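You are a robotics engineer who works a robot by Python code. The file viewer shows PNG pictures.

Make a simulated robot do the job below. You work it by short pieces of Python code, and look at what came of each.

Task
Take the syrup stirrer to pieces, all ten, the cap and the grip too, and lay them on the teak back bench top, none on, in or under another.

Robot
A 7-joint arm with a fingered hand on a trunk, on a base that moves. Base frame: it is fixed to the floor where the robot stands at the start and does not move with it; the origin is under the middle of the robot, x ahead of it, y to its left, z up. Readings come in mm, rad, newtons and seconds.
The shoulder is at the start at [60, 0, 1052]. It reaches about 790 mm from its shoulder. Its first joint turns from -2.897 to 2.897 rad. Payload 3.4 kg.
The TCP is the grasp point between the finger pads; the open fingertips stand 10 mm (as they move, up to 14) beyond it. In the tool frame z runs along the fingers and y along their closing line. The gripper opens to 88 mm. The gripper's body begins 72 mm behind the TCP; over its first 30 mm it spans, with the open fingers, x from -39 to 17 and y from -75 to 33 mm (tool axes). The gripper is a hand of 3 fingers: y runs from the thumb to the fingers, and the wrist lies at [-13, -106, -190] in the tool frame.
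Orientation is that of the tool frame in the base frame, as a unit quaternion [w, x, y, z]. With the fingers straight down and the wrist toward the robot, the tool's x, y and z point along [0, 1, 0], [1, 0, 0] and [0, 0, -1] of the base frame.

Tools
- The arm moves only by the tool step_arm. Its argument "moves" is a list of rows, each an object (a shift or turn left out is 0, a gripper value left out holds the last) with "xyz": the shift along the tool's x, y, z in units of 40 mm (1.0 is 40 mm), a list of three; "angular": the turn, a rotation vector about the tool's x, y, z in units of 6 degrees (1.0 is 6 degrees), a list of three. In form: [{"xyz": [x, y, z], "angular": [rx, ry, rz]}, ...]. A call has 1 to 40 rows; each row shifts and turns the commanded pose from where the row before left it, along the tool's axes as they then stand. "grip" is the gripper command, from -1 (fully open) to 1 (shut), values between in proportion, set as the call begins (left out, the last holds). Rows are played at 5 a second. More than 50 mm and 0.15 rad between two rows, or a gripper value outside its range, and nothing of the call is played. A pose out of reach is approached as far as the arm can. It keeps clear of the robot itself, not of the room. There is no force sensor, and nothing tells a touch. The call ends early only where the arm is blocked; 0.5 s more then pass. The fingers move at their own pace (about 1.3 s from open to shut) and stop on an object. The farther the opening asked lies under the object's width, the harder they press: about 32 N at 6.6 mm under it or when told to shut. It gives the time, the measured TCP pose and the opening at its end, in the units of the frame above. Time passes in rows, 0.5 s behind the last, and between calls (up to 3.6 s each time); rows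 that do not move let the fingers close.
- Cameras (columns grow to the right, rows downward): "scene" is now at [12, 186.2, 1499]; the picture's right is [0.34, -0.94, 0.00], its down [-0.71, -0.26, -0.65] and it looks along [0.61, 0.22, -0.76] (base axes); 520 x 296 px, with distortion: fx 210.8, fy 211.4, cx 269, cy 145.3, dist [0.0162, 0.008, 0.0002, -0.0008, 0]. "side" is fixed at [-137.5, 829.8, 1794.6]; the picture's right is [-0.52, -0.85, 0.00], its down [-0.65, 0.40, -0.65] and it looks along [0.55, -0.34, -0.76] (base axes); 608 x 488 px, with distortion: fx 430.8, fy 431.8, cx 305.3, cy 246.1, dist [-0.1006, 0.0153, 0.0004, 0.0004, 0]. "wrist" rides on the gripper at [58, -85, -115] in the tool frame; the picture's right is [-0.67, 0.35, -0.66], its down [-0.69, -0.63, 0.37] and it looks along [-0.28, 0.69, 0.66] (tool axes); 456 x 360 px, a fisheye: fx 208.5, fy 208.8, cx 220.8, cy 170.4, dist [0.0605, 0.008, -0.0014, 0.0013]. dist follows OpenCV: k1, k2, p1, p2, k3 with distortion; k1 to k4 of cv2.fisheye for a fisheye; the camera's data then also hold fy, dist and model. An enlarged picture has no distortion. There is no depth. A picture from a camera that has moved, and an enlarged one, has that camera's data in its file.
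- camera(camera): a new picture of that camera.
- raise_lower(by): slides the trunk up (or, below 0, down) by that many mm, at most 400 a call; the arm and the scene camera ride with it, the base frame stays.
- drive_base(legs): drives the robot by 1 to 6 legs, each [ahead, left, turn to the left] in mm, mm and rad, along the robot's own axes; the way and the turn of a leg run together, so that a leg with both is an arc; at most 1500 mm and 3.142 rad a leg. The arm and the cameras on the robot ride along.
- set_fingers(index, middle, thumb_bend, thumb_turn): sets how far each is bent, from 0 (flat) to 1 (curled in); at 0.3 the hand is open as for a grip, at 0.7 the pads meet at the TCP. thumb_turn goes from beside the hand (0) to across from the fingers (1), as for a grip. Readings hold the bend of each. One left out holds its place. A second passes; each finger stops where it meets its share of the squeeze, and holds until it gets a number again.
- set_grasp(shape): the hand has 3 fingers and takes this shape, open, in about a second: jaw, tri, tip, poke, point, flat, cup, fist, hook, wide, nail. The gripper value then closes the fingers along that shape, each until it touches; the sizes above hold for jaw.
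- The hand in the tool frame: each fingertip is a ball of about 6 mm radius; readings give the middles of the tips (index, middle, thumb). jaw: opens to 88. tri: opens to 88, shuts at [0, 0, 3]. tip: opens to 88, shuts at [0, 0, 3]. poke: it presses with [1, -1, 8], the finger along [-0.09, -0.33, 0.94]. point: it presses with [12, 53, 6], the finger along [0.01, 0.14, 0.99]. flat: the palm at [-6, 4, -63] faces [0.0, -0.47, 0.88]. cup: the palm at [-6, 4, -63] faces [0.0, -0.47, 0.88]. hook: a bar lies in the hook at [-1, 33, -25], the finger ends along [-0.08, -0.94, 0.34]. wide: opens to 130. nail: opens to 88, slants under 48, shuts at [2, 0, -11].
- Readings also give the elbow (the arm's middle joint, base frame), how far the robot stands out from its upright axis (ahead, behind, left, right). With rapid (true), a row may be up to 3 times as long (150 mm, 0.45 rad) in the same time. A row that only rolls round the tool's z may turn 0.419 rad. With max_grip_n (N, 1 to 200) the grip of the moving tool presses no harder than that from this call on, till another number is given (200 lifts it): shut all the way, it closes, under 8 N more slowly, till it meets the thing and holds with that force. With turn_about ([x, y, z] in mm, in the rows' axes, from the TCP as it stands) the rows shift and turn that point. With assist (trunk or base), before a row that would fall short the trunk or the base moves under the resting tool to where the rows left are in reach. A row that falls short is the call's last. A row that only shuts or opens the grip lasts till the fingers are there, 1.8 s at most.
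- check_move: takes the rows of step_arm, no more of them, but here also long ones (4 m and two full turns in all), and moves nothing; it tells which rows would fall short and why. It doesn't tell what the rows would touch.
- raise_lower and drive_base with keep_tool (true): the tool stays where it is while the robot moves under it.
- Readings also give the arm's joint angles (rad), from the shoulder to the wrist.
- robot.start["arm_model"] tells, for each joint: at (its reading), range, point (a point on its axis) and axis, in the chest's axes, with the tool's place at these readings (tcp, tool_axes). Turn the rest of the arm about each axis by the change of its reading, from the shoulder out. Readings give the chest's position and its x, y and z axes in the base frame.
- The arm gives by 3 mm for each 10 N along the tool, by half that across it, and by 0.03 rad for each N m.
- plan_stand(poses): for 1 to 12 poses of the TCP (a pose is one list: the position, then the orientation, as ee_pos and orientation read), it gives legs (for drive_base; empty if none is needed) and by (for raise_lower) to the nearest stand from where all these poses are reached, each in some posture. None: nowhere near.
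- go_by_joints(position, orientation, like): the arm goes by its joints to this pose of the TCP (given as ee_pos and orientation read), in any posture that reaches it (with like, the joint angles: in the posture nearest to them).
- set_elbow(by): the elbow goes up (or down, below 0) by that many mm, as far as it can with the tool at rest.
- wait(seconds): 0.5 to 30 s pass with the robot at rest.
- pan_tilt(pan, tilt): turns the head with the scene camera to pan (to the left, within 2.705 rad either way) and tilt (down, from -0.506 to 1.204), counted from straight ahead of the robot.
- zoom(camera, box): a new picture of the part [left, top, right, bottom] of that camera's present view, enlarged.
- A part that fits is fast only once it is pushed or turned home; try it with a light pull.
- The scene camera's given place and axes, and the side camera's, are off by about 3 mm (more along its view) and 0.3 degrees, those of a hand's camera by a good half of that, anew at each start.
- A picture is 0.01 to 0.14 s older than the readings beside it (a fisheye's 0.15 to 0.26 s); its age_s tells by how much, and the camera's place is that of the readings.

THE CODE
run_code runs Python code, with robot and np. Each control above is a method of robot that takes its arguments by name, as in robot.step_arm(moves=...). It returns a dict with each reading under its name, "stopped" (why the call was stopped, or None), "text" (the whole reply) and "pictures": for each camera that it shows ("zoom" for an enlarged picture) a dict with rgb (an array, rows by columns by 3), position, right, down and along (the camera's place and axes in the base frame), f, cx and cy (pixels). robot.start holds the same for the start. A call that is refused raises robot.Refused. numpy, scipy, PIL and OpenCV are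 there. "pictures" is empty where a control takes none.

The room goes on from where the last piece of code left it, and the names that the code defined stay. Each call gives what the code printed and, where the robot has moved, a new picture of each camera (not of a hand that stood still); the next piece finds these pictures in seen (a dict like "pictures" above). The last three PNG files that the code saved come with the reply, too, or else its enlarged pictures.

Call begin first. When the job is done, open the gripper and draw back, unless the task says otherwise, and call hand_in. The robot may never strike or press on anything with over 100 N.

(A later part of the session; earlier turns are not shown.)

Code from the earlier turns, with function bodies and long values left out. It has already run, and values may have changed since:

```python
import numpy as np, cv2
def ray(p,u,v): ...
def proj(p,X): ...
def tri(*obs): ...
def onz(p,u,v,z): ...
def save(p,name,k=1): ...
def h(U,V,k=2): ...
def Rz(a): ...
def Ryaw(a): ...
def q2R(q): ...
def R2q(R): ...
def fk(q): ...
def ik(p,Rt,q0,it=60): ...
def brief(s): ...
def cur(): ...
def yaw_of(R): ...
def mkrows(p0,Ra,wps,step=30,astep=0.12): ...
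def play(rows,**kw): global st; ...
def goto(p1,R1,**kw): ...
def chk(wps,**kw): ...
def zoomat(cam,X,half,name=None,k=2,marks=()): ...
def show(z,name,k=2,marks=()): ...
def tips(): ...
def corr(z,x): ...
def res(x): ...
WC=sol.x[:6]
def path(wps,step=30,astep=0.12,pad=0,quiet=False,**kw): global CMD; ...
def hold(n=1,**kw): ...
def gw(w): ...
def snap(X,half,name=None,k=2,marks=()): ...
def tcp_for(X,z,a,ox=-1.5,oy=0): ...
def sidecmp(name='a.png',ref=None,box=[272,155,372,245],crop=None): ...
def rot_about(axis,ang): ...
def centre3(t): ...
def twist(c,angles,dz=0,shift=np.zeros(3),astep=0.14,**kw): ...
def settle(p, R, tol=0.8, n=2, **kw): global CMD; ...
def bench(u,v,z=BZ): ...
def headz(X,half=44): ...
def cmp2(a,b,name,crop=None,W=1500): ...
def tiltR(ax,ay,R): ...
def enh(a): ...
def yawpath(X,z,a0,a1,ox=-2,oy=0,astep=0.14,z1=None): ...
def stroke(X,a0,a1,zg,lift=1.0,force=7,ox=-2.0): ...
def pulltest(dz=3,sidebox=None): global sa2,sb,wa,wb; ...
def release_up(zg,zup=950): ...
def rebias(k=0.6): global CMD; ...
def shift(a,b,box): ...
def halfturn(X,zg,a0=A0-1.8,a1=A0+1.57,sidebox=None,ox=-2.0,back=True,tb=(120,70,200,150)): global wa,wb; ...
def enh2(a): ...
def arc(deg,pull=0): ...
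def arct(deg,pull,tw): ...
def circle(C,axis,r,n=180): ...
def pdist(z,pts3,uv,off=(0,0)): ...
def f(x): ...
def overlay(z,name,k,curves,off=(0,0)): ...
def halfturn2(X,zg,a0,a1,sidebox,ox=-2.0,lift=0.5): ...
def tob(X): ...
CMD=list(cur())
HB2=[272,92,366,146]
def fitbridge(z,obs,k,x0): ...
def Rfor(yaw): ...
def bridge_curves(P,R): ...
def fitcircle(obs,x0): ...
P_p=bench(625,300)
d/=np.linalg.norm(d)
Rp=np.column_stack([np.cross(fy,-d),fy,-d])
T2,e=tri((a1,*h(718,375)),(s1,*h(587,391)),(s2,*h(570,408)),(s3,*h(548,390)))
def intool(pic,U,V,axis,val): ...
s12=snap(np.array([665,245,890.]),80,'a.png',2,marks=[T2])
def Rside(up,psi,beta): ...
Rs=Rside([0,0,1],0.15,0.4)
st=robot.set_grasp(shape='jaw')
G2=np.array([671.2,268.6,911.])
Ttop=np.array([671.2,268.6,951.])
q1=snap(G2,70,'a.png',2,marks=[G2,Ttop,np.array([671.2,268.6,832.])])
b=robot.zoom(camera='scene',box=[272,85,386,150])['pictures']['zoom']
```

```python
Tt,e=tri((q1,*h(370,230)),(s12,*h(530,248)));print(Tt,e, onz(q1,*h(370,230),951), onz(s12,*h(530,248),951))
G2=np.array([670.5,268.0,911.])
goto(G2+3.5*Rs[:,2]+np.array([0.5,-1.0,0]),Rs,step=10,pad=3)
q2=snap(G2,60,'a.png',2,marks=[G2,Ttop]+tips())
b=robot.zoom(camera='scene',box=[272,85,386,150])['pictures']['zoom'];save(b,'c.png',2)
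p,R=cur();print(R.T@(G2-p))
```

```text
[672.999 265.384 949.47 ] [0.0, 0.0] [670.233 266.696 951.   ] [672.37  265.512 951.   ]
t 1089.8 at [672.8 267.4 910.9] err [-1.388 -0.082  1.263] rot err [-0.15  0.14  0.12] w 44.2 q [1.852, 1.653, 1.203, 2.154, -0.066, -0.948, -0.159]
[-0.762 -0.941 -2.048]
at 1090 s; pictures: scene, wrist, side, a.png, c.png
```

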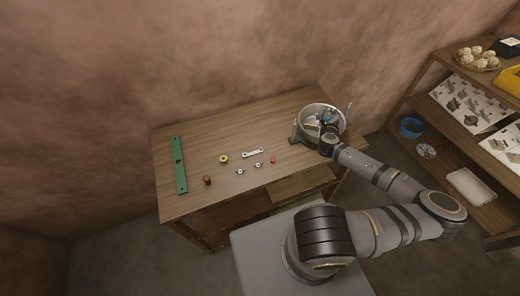

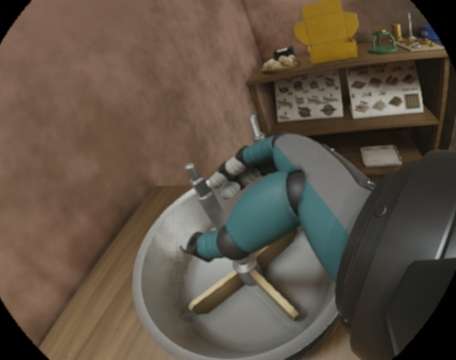

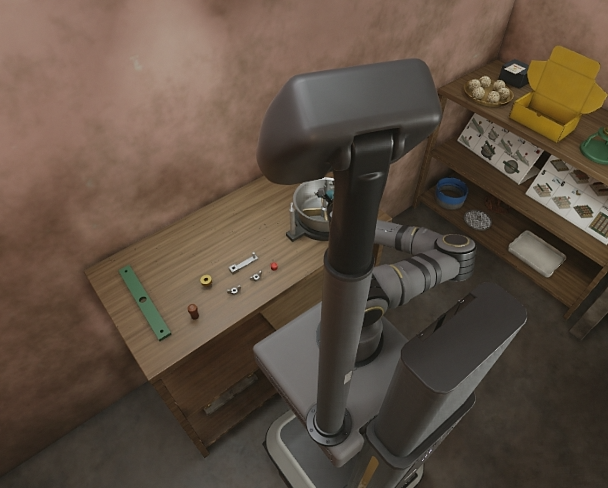

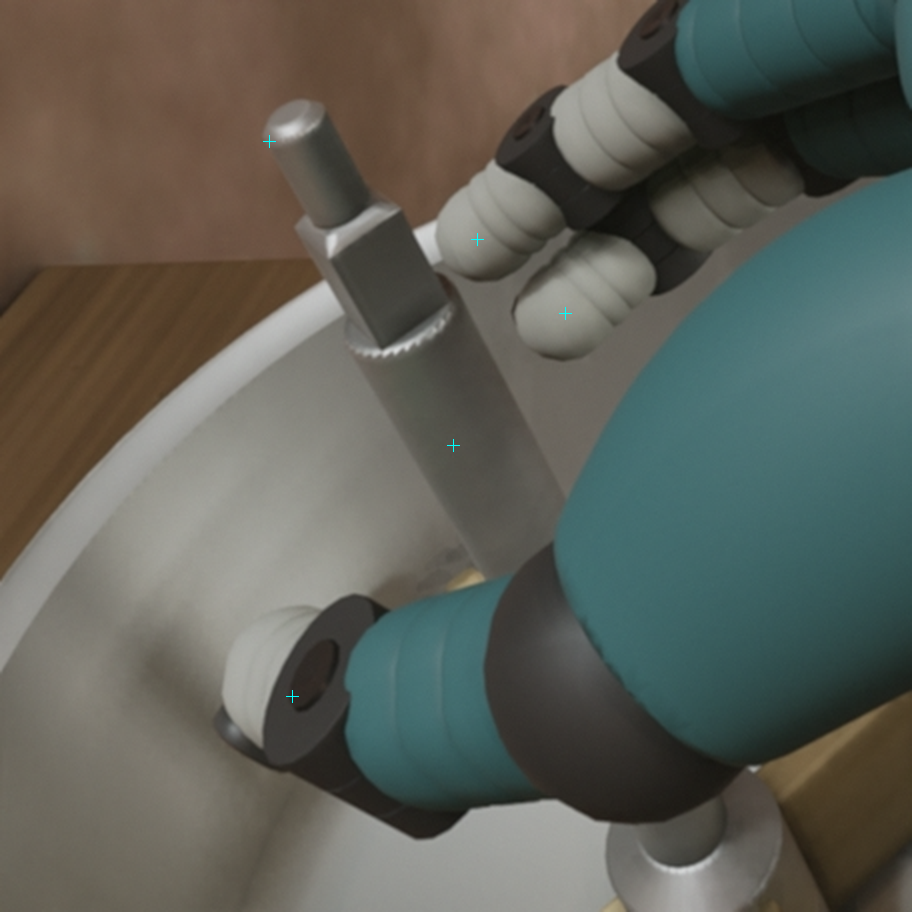

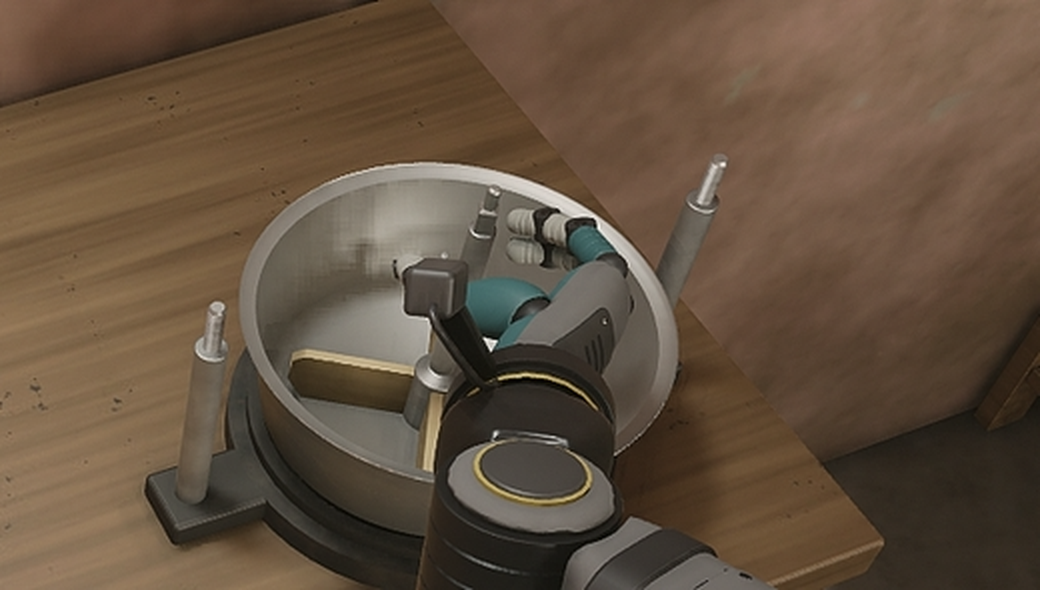

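```python
Tq=onz(q2,*h(296,115),951);print(Tq)
Gq=np.array([Tq[0],Tq[1],911]);p,R=cur();l=R.T@(Gq-p);print(l)
goto(CMD[0]+Rs@np.array([0,np.clip(l[1],-3,3),0]),Rs,pad=2)
hold(6,grip=1,max_grip_n=6)
q3=snap(G2+np.array([0,0,10]),45,'a.png',2,marks=tips())
hold(6,grip=1,max_grip_n=16)
q4=snap(G2+np.array([0,0,10]),45,'b.png',2,marks=tips())
hold(10)
q5=snap(G2+np.array([0,0,10]),45,'c.png',2,marks=tips())
```

```text
[670.939 264.899 951.   ]
[-0.782  2.19  -2.079]
t 1090.6 at [675.2 265.7 910.7] err [0.685 0.384 1.063] rot err [-0.15  0.14  0.12] w 44.2 q [1.852, 1.649, 1.206, 2.15, -0.065, -0.942, -0.159]
t 1093.5 at [675.7 264.6 911.9] err [ 1.185 -0.716  2.263] w 2.0 tips [[5.4, 3.4, 3.9], [-8.9, 7.0, 3.1], [0.7, -10.0, 2.2]] None
t 1094.9 at [675.5 264.7 911.7] err [ 0.985 -0.616  2.063] w 0.4 tips [[5.2, 0.5, 2.3], [-8.5, 2.0, 0.4], [-0.2, -3.9, 1.2]] None
t 1097.0 at [675.4 264.8 911.8] err [ 0.885 -0.516  2.163] w 0.0 tips [[4.5, 2.1, 2.8], [-9.2, 0.6, 1.7], [-0.2, -3.9, 1.2]] None
at 1097 s; pictures: scene, wrist, side, a.png, b.png, c.png
```

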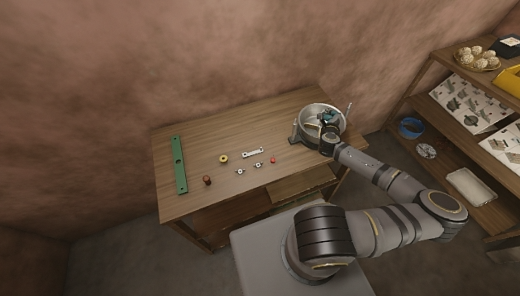

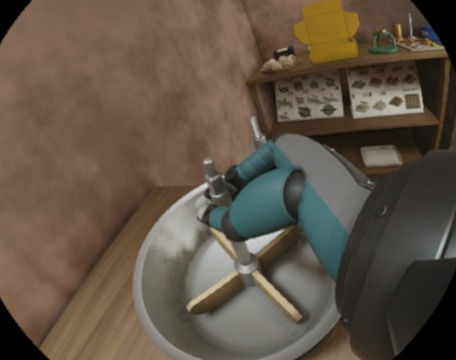

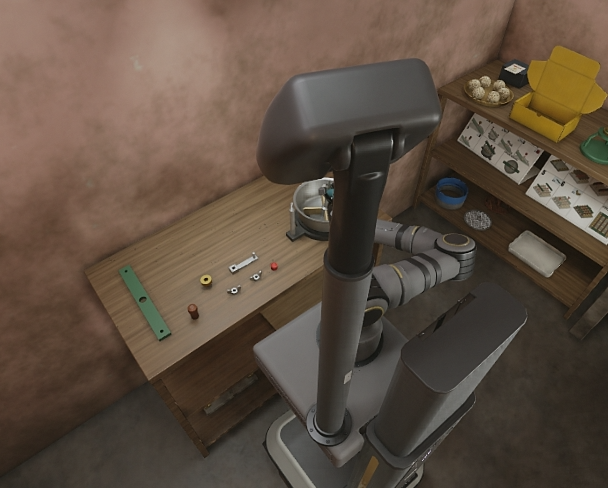

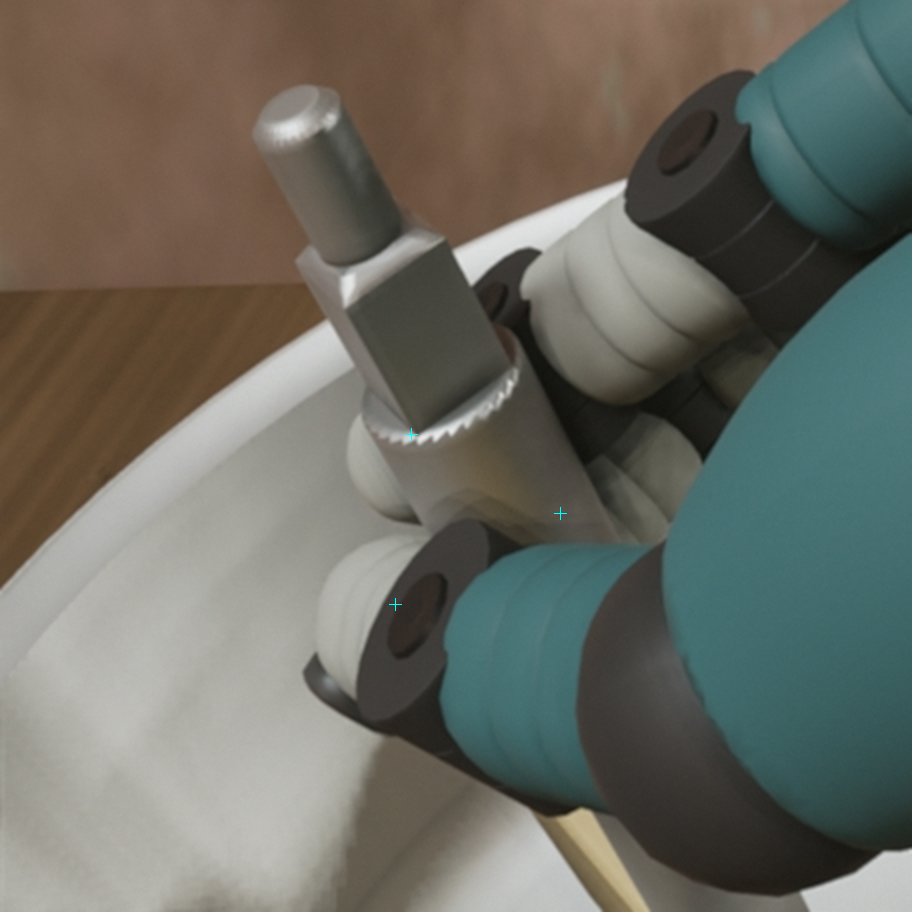

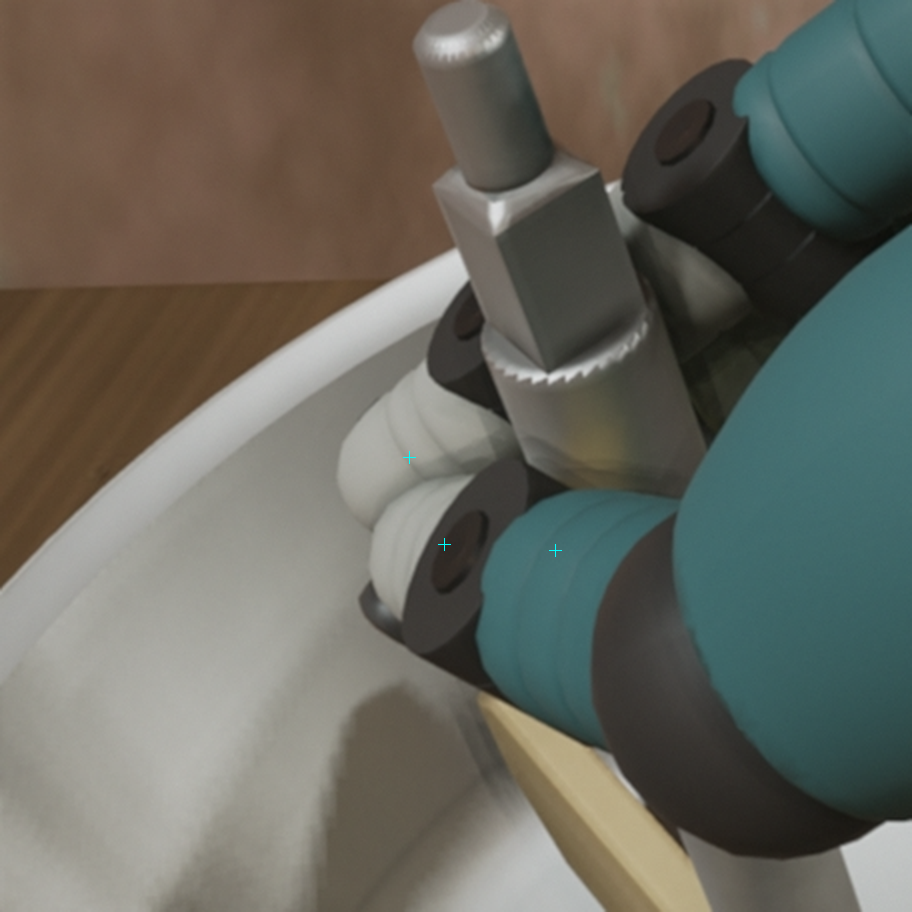

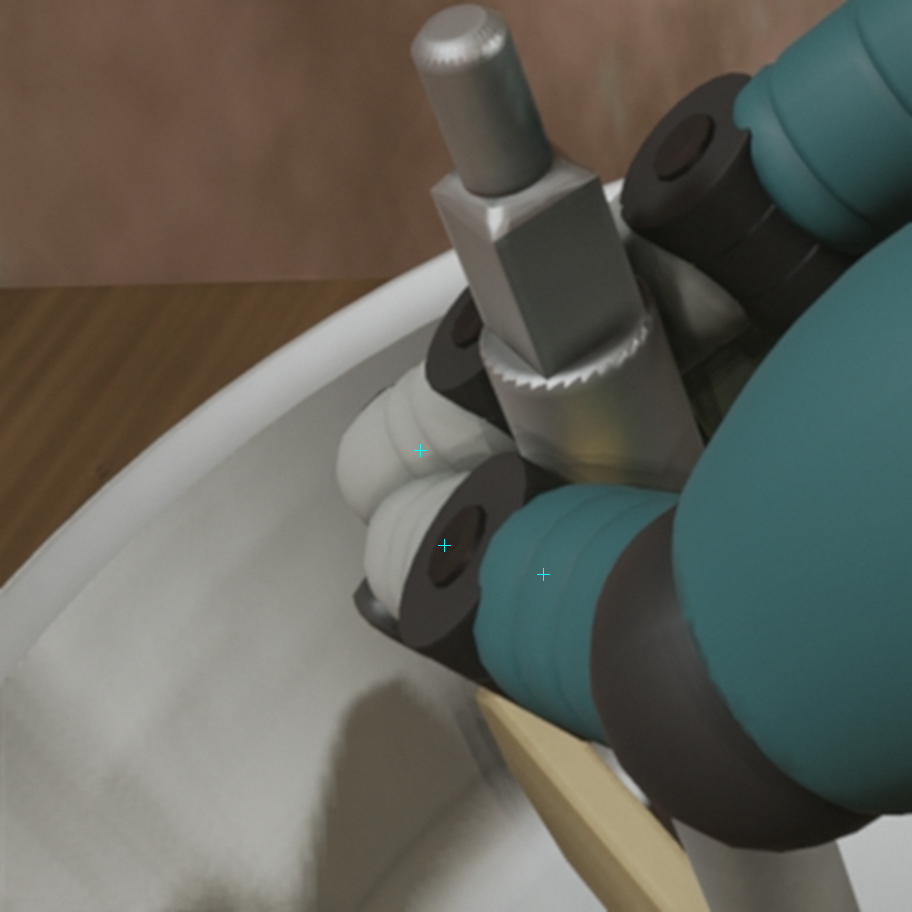

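```python
Tq=onz(q5,*h(460,25),952);print(Tq)
zh=np.array([np.cos(0.15),np.sin(0.15),0])
goto(CMD[0]+8*zh+np.array([0,1,0]),Rs,step=4,pad=2)
q6=snap(G2+np.array([0,0,-20]),80,'a.png',2,marks=[Ttop])
goto(CMD[0]+np.array([0,0,7]),Rs,step=3,pad=3)
q7=snap(G2+np.array([0,0,-13]),80,'b.png',2,marks=[Ttop])
```

```text
[660.103 258.904 952.   ]
t 1098.1 at [681.7 267.4 910.3] err [-0.725 -0.111  0.663] rot err [-0.06  0.24  0.19] w 0.0 q [1.82, 1.656, 1.21, 2.126, -0.058, -0.949, -0.157]
t 1099.9 at [681.  266.8 918.7] err [-1.425 -0.711  2.063] rot err [-0.05  0.14  0.18] w 0.0 q [1.824, 1.637, 1.225, 2.138, -0.033, -0.953, -0.162]
at 1100 s; pictures: scene, wrist, side, a.png, b.png
```

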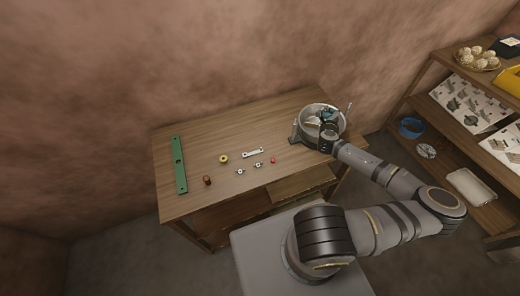

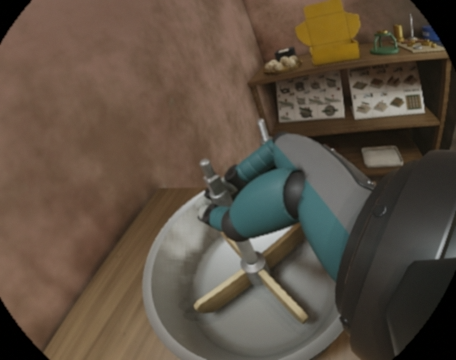

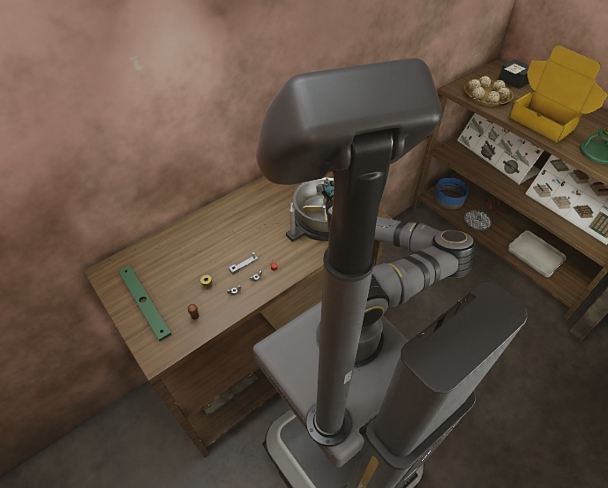

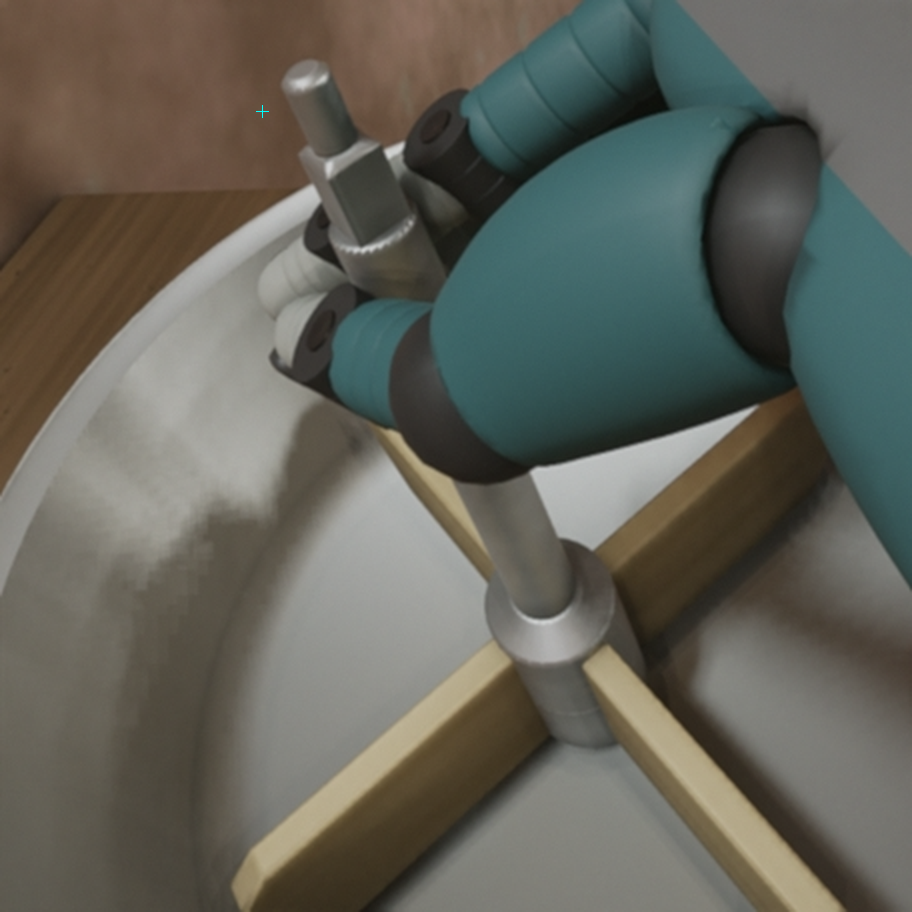

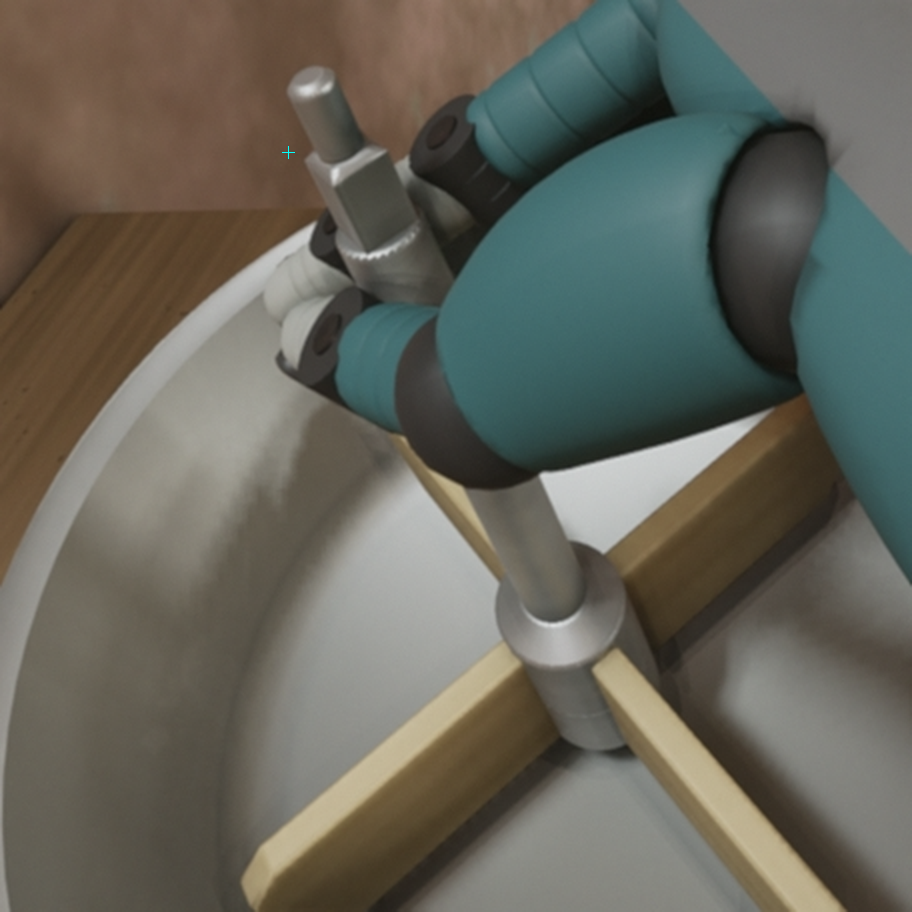

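```python
WB=[170,140,330,266]
def wz(name=None,box=WB):
    z=robot.zoom(camera='wrist',box=box)['pictures']['zoom'];z['tcp']=cur();z=corr(z,WC)
    if name: save(z,name,2)
    return z
w0=wz('a.png')
hold(35)
w1=wz('b.png')
print(w0['rgb'].shape)
def tm(a,b,box,m=25):
    import cv2
    x0,y0,x1,y1=box
    A=cv2.cvtColor(a['rgb'].astype(np.uint8),cv2.COLOR_RGB2GRAY);B=cv2.cvtColor(b['rgb'].astype(np.uint8),cv2.COLOR_RGB2GRAY)
    X0=max(0,x0-m);Y0=max(0,y0-m)
    r=cv2.matchTemplate(B[Y0:y1+m,X0:x1+m],A[y0:y1,x0:x1],cv2.TM_CCOEFF_NORMED)
    _,s,_,l=cv2.minMaxLoc(r);return l[0]+X0-x0,l[1]+Y0-y0,round(s,2)
```

```text
t 1106.9 at [680.9 266.7 918.8] err [-1.525 -0.811  2.163] w 0.0 tips [[4.7, 3.2, 3.5], [-9.2, 0.6, 1.7], [1.3, -1.8, -0.3]] None
(456, 456, 3)
at 1107 s; pictures: scene, wrist, side, a.png, b.png
```

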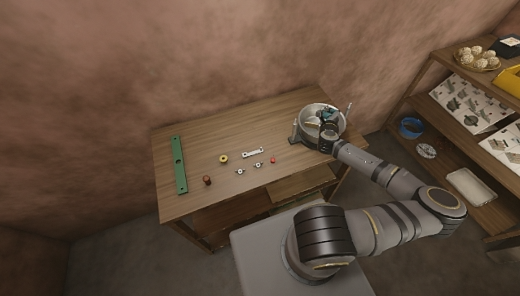

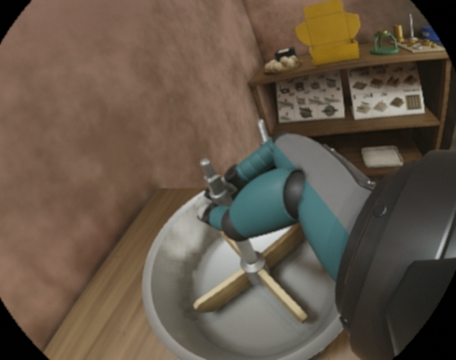

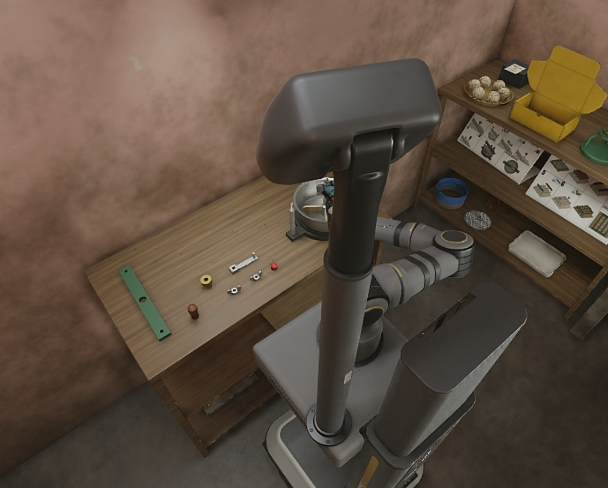

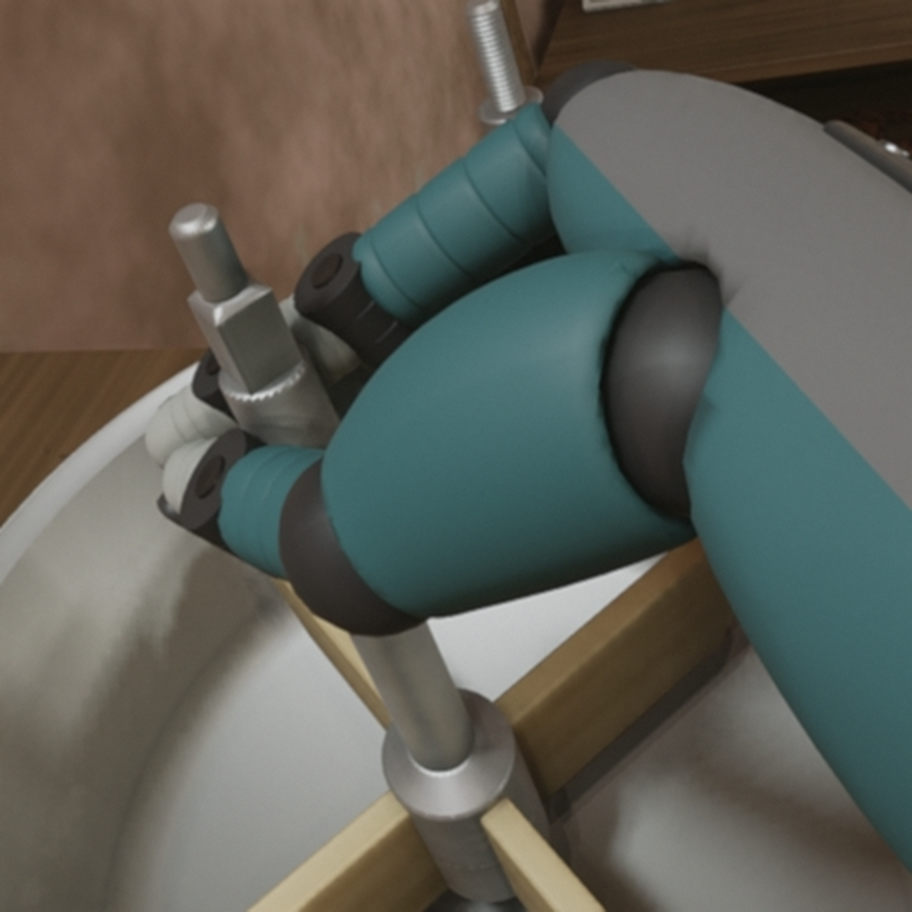

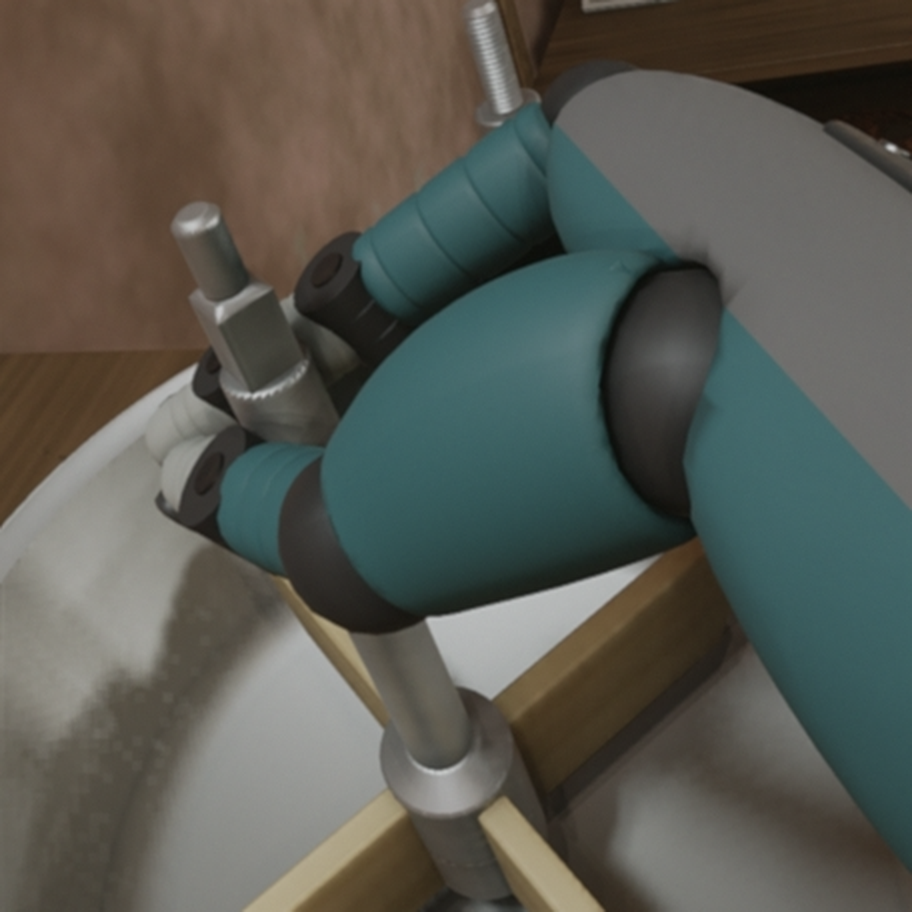

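```python
goto(CMD[0]+np.array([2,2,25]),Rs,step=5,pad=2)
w2=wz();print(tm(w1,w2,(80,95,150,200)),tm(w1,w2,(190,340,260,410)))
if abs(tm(w1,w2,(80,95,150,200))[1])<5:
    goto(np.array([CMD[0][0],CMD[0][1],1010.]),Rs,step=8,pad=2)
w3=wz('a.png');print(tm(w1,w3,(80,95,150,200)),tm(w1,w3,(190,340,260,410)))
b=robot.zoom(camera='scene',box=[262,65,396,150])['pictures']['zoom'];save(b,'c.png',2)
```

```text
t 1108.7 at [682.9 269.7 942.6] err [-1.525  0.189  0.963] rot err [-0.15  0.23  0.13] w 0.0 q [1.826, 1.6, 1.286, 2.166, 0.052, -0.967, -0.204]
(17, 17, 0.15) (-12, 21, 0.4)
(17, 17, 0.15) (-12, 21, 0.4)
at 1109 s; pictures: scene, wrist, side, a.png, c.png
```

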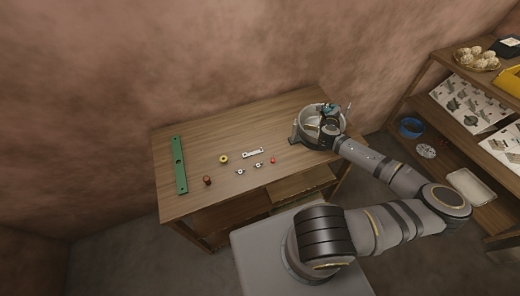

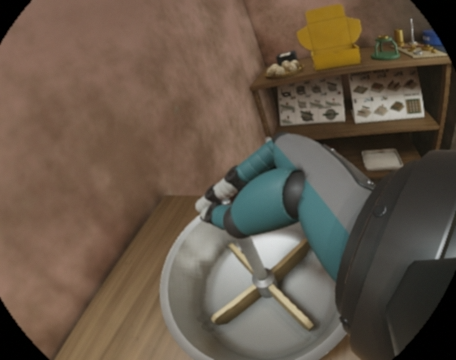

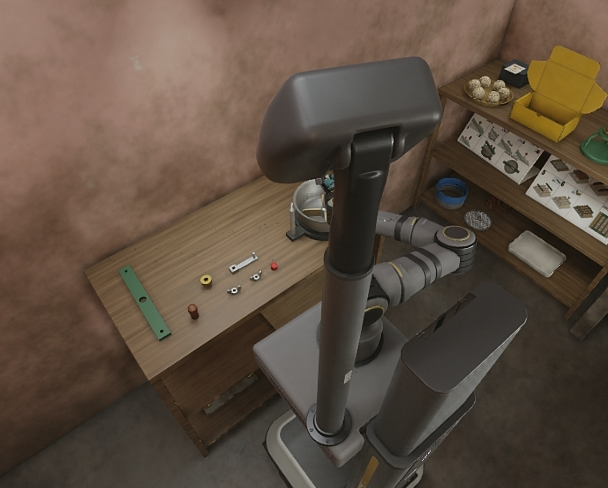

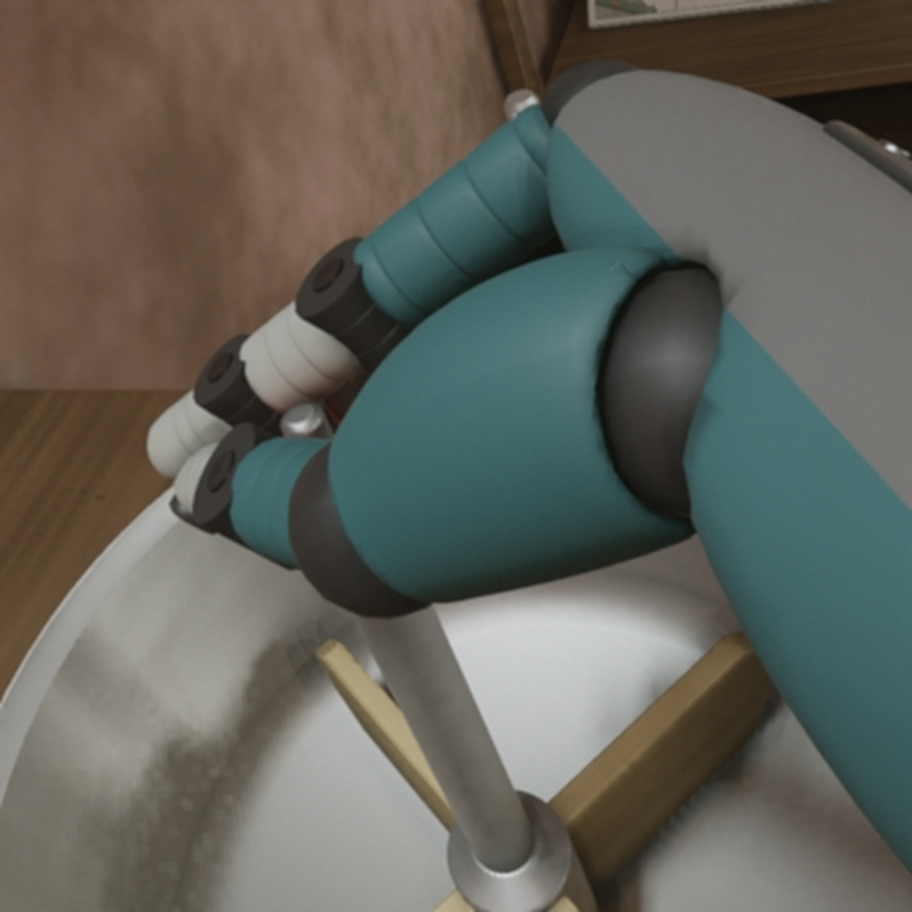

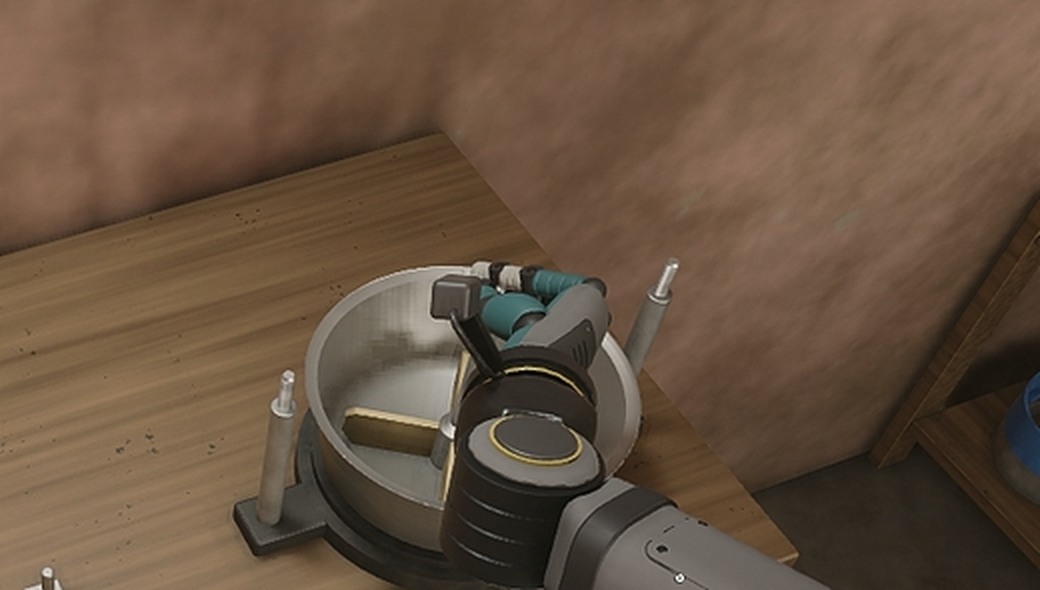

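```python
hold(4,grip=gw(44),max_grip_n=6)
Rs2=Rside([0,0,1],0.15,0.2)
goto(np.array([622,260,945.]),Rs,step=12,pad=1)
goto(np.array([625,260,935.]),Rs2,step=12,astep=0.07,pad=3)
q8=snap(np.array([671,267,935.]),30,'a.png',2,marks=[Ttop])
q9=snap(np.array([671,267,850.]),90,'b.png',2,marks=[Ttop])
b=robot.zoom(camera='scene',box=HB2)['pictures']['zoom'];save(b,'c.png',2)
```

```text
t 1110.5 at [682.6 269.8 942.5] err [-1.825  0.289  0.863] w 44.0 tips [[5.5, 29.0, 4.3], [-8.9, 27.8, 2.9], [-0.4, -29.0, 2.2]] None
t 1112.2 at [621.9 261.3 944.7] err [-0.1  1.3 -0.3] rot err [-0.15  0.14  0.12] w 44.0 q [2.082, 1.518, 1.272, 2.372, 0.033, -0.904, -0.185]
t 1113.5 at [624.2 260.  936. ] err [-0.8  0.   1. ] rot err [-0.11  0.01  0.06] w 44.0 q [2.142, 1.744, 1.162, 2.316, -0.349, -0.84, -0.035]
at 1114 s; pictures: scene, wrist, side, a.png, b.png, c.png
```

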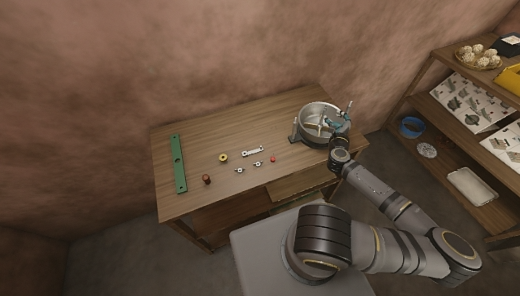

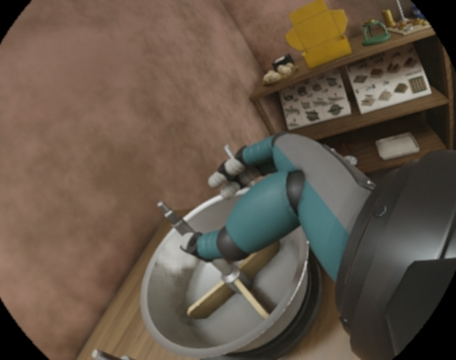

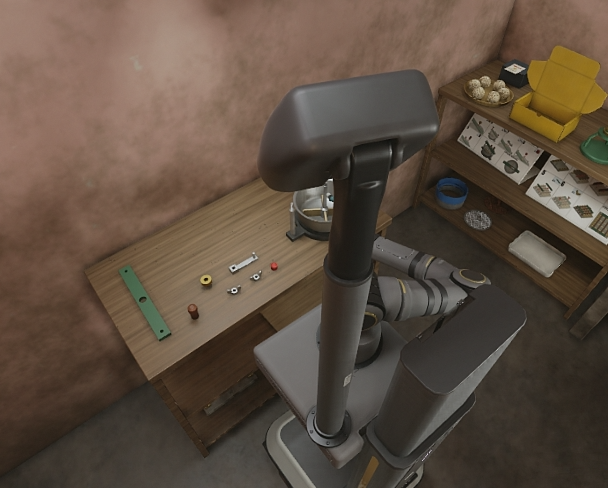

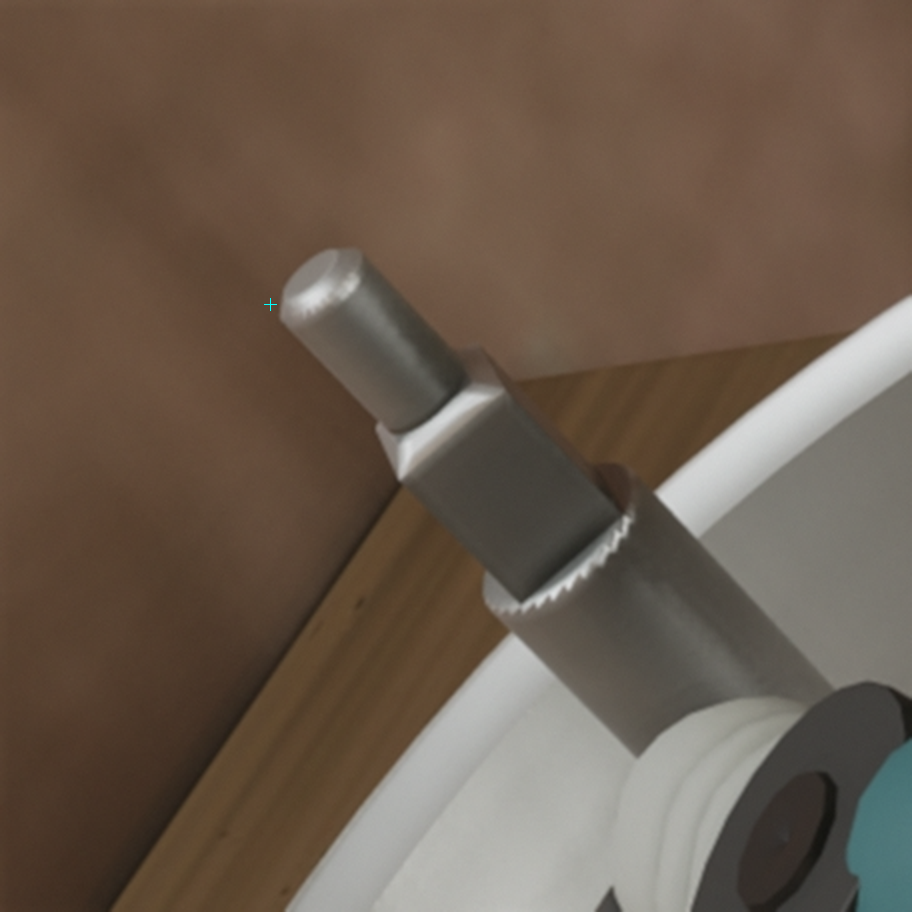

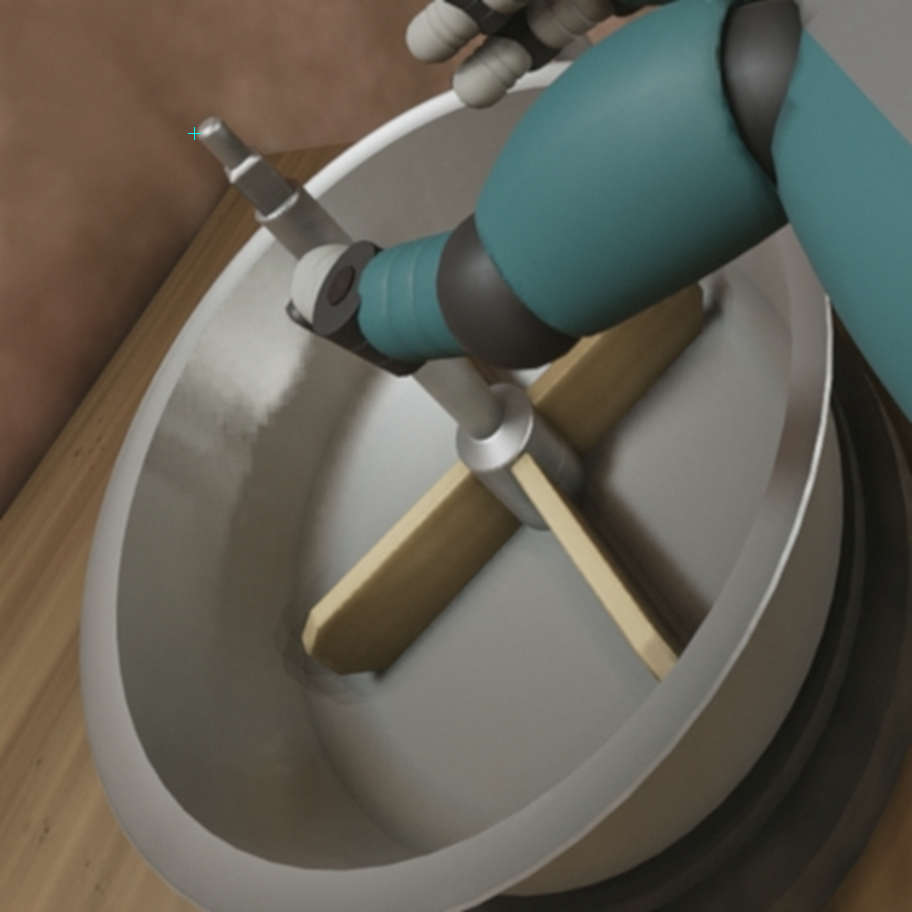

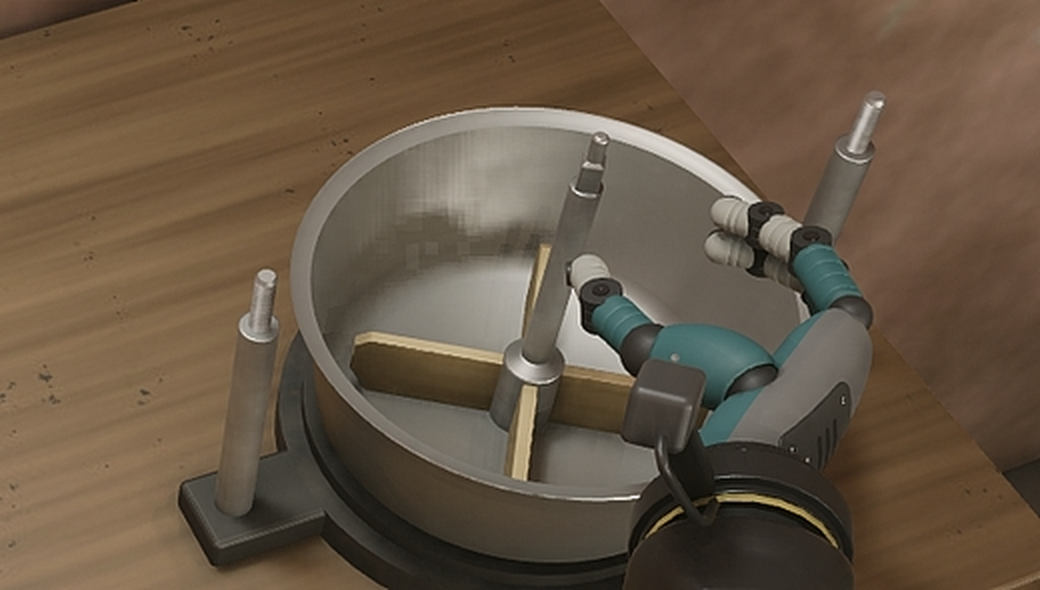

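```python
A=onz(q9,*h(316,615),821);B=onz(q9,*h(692,288),821);Cn=onz(q9,*h(650,645),821);Ch=onz(q9,*h(521,462),821)
print(A,B,Cn,Ch,np.degrees(np.arctan2(*(A-B)[1::-1]))-90,np.degrees(np.arctan2(*(Ch-Cn)[1::-1])))
c1=onz(q8,*h(402,481),939);c2=onz(q8,*h(508,394),939);print(c1,c2,np.degrees(np.arctan2(*(c1-c2)[1::-1]))-90)
Tq=onz(q8,*h(318,274),951);print(Tq)
for psi in (-0.25,-0.45):
    R_=Rside([0,0,1],psi,0.2);G3=np.array([670.5,266,931.])
    print(psi,'wrist',G3+R_@np.array([-13,-106,-190.]),'flange',G3+R_@np.array([-13,-65,-130.]))
    chk([(G3-45*R_[:,2],R_),(G3,R_),(G3+np.array([0,0,100.]),R_),(bench(230,265,1030),Rside([0,0,1],0.1,0.2)),(bench(430,295,1025),Rside([0,0,1],0.4,0.2)),(bench(625,300,960),Rside([0,0,1],0.7,0.2)),(bench(625,300,918),Rside([0,0,1],0.7,0.2))])
```

```text
[706.992 321.974 821.   ] [632.449 211.036 821.   ] [615.579 294.813 821.   ] [664.307 269.471 821.   ] -33.89832369282276 -27.478017448698616
[666.956 271.831 939.   ] [662.924 265.045 939.   ] -30.711868793322836
[668.654 266.215 951.   ]
-0.25 wrist [513.799 415.413 956.006] flange [560.631 361.14  944.086]
every row is in reach
fingertips at the last pose, as now bent (base frame): [[792.0, 717.0, 922.0], [789.0, 715.0, 908.0], [753.0, 759.0, 918.0]]
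-0.45 wrist [546.606 443.567 956.006] flange [581.722 381.071 944.086]
every row is in reach
fingertips at the last pose, as now bent (base frame): [[792.0, 717.0, 922.0], [789.0, 715.0, 908.0], [753.0, 759.0, 918.0]]
at 1114 s; pictures: scene, wrist, side
```

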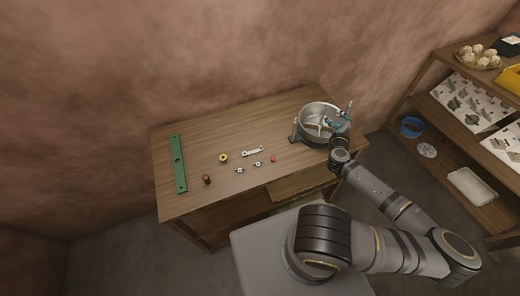

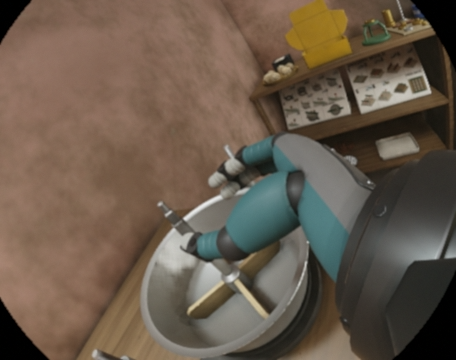

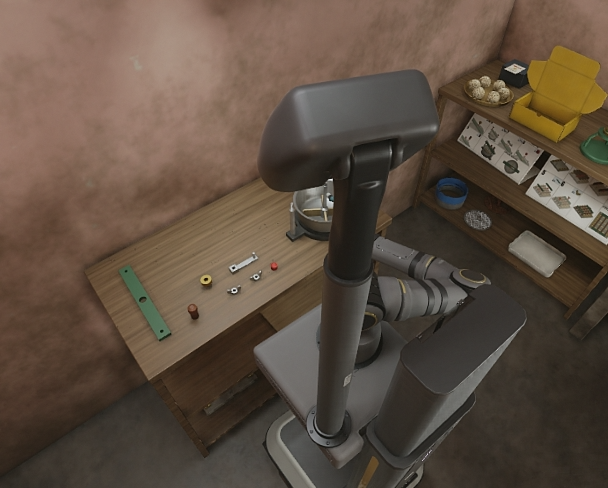

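```python
PS=-0.35
R3=Rside([0,0,1],PS,0.2);G3=np.array([669.8,266,931.])
path([(G3-45*R3[:,2]+np.array([0,0,5]),R3)],astep=0.07,pad=3)
q10=snap(np.array([670,266,935.]),30,'a.png',2,marks=[Tq])
goto(G3-12*R3[:,2],R3,step=10,pad=3)
q11=snap(np.array([670,266,935.]),36,'b.png',2,marks=[Tq]+tips())
b=robot.zoom(camera='scene',box=[262,85,376,150])['pictures']['zoom'];save(b,'c.png',2)
print(q8['position'],q10['position'],q11['position'],st['elbow'])
```

```text
t 1115.8 at [627.9 281.2 945.8] err [-0.471  0.077  0.86 ] rot err [0.25 0.2  0.15] w 44.0 q [1.682, 1.826, 1.227, 2.285, -0.234, -1.752, -0.009]
t 1117.3 at [657.1 271.1 932.8] err [-1.652  1.067 -0.584] rot err [0.25 0.2  0.15] w 44.0 q [1.581, 1.787, 1.237, 2.142, -0.178, -1.702, 0.056]
[ 509.654  327.404 1015.193] [ 559.432  395.538 1026.391] [ 589.332  384.438 1015.291] [265.5, 257.6, 1018.1]
at 1117 s; pictures: scene, wrist, side, a.png, b.png, c.png
```

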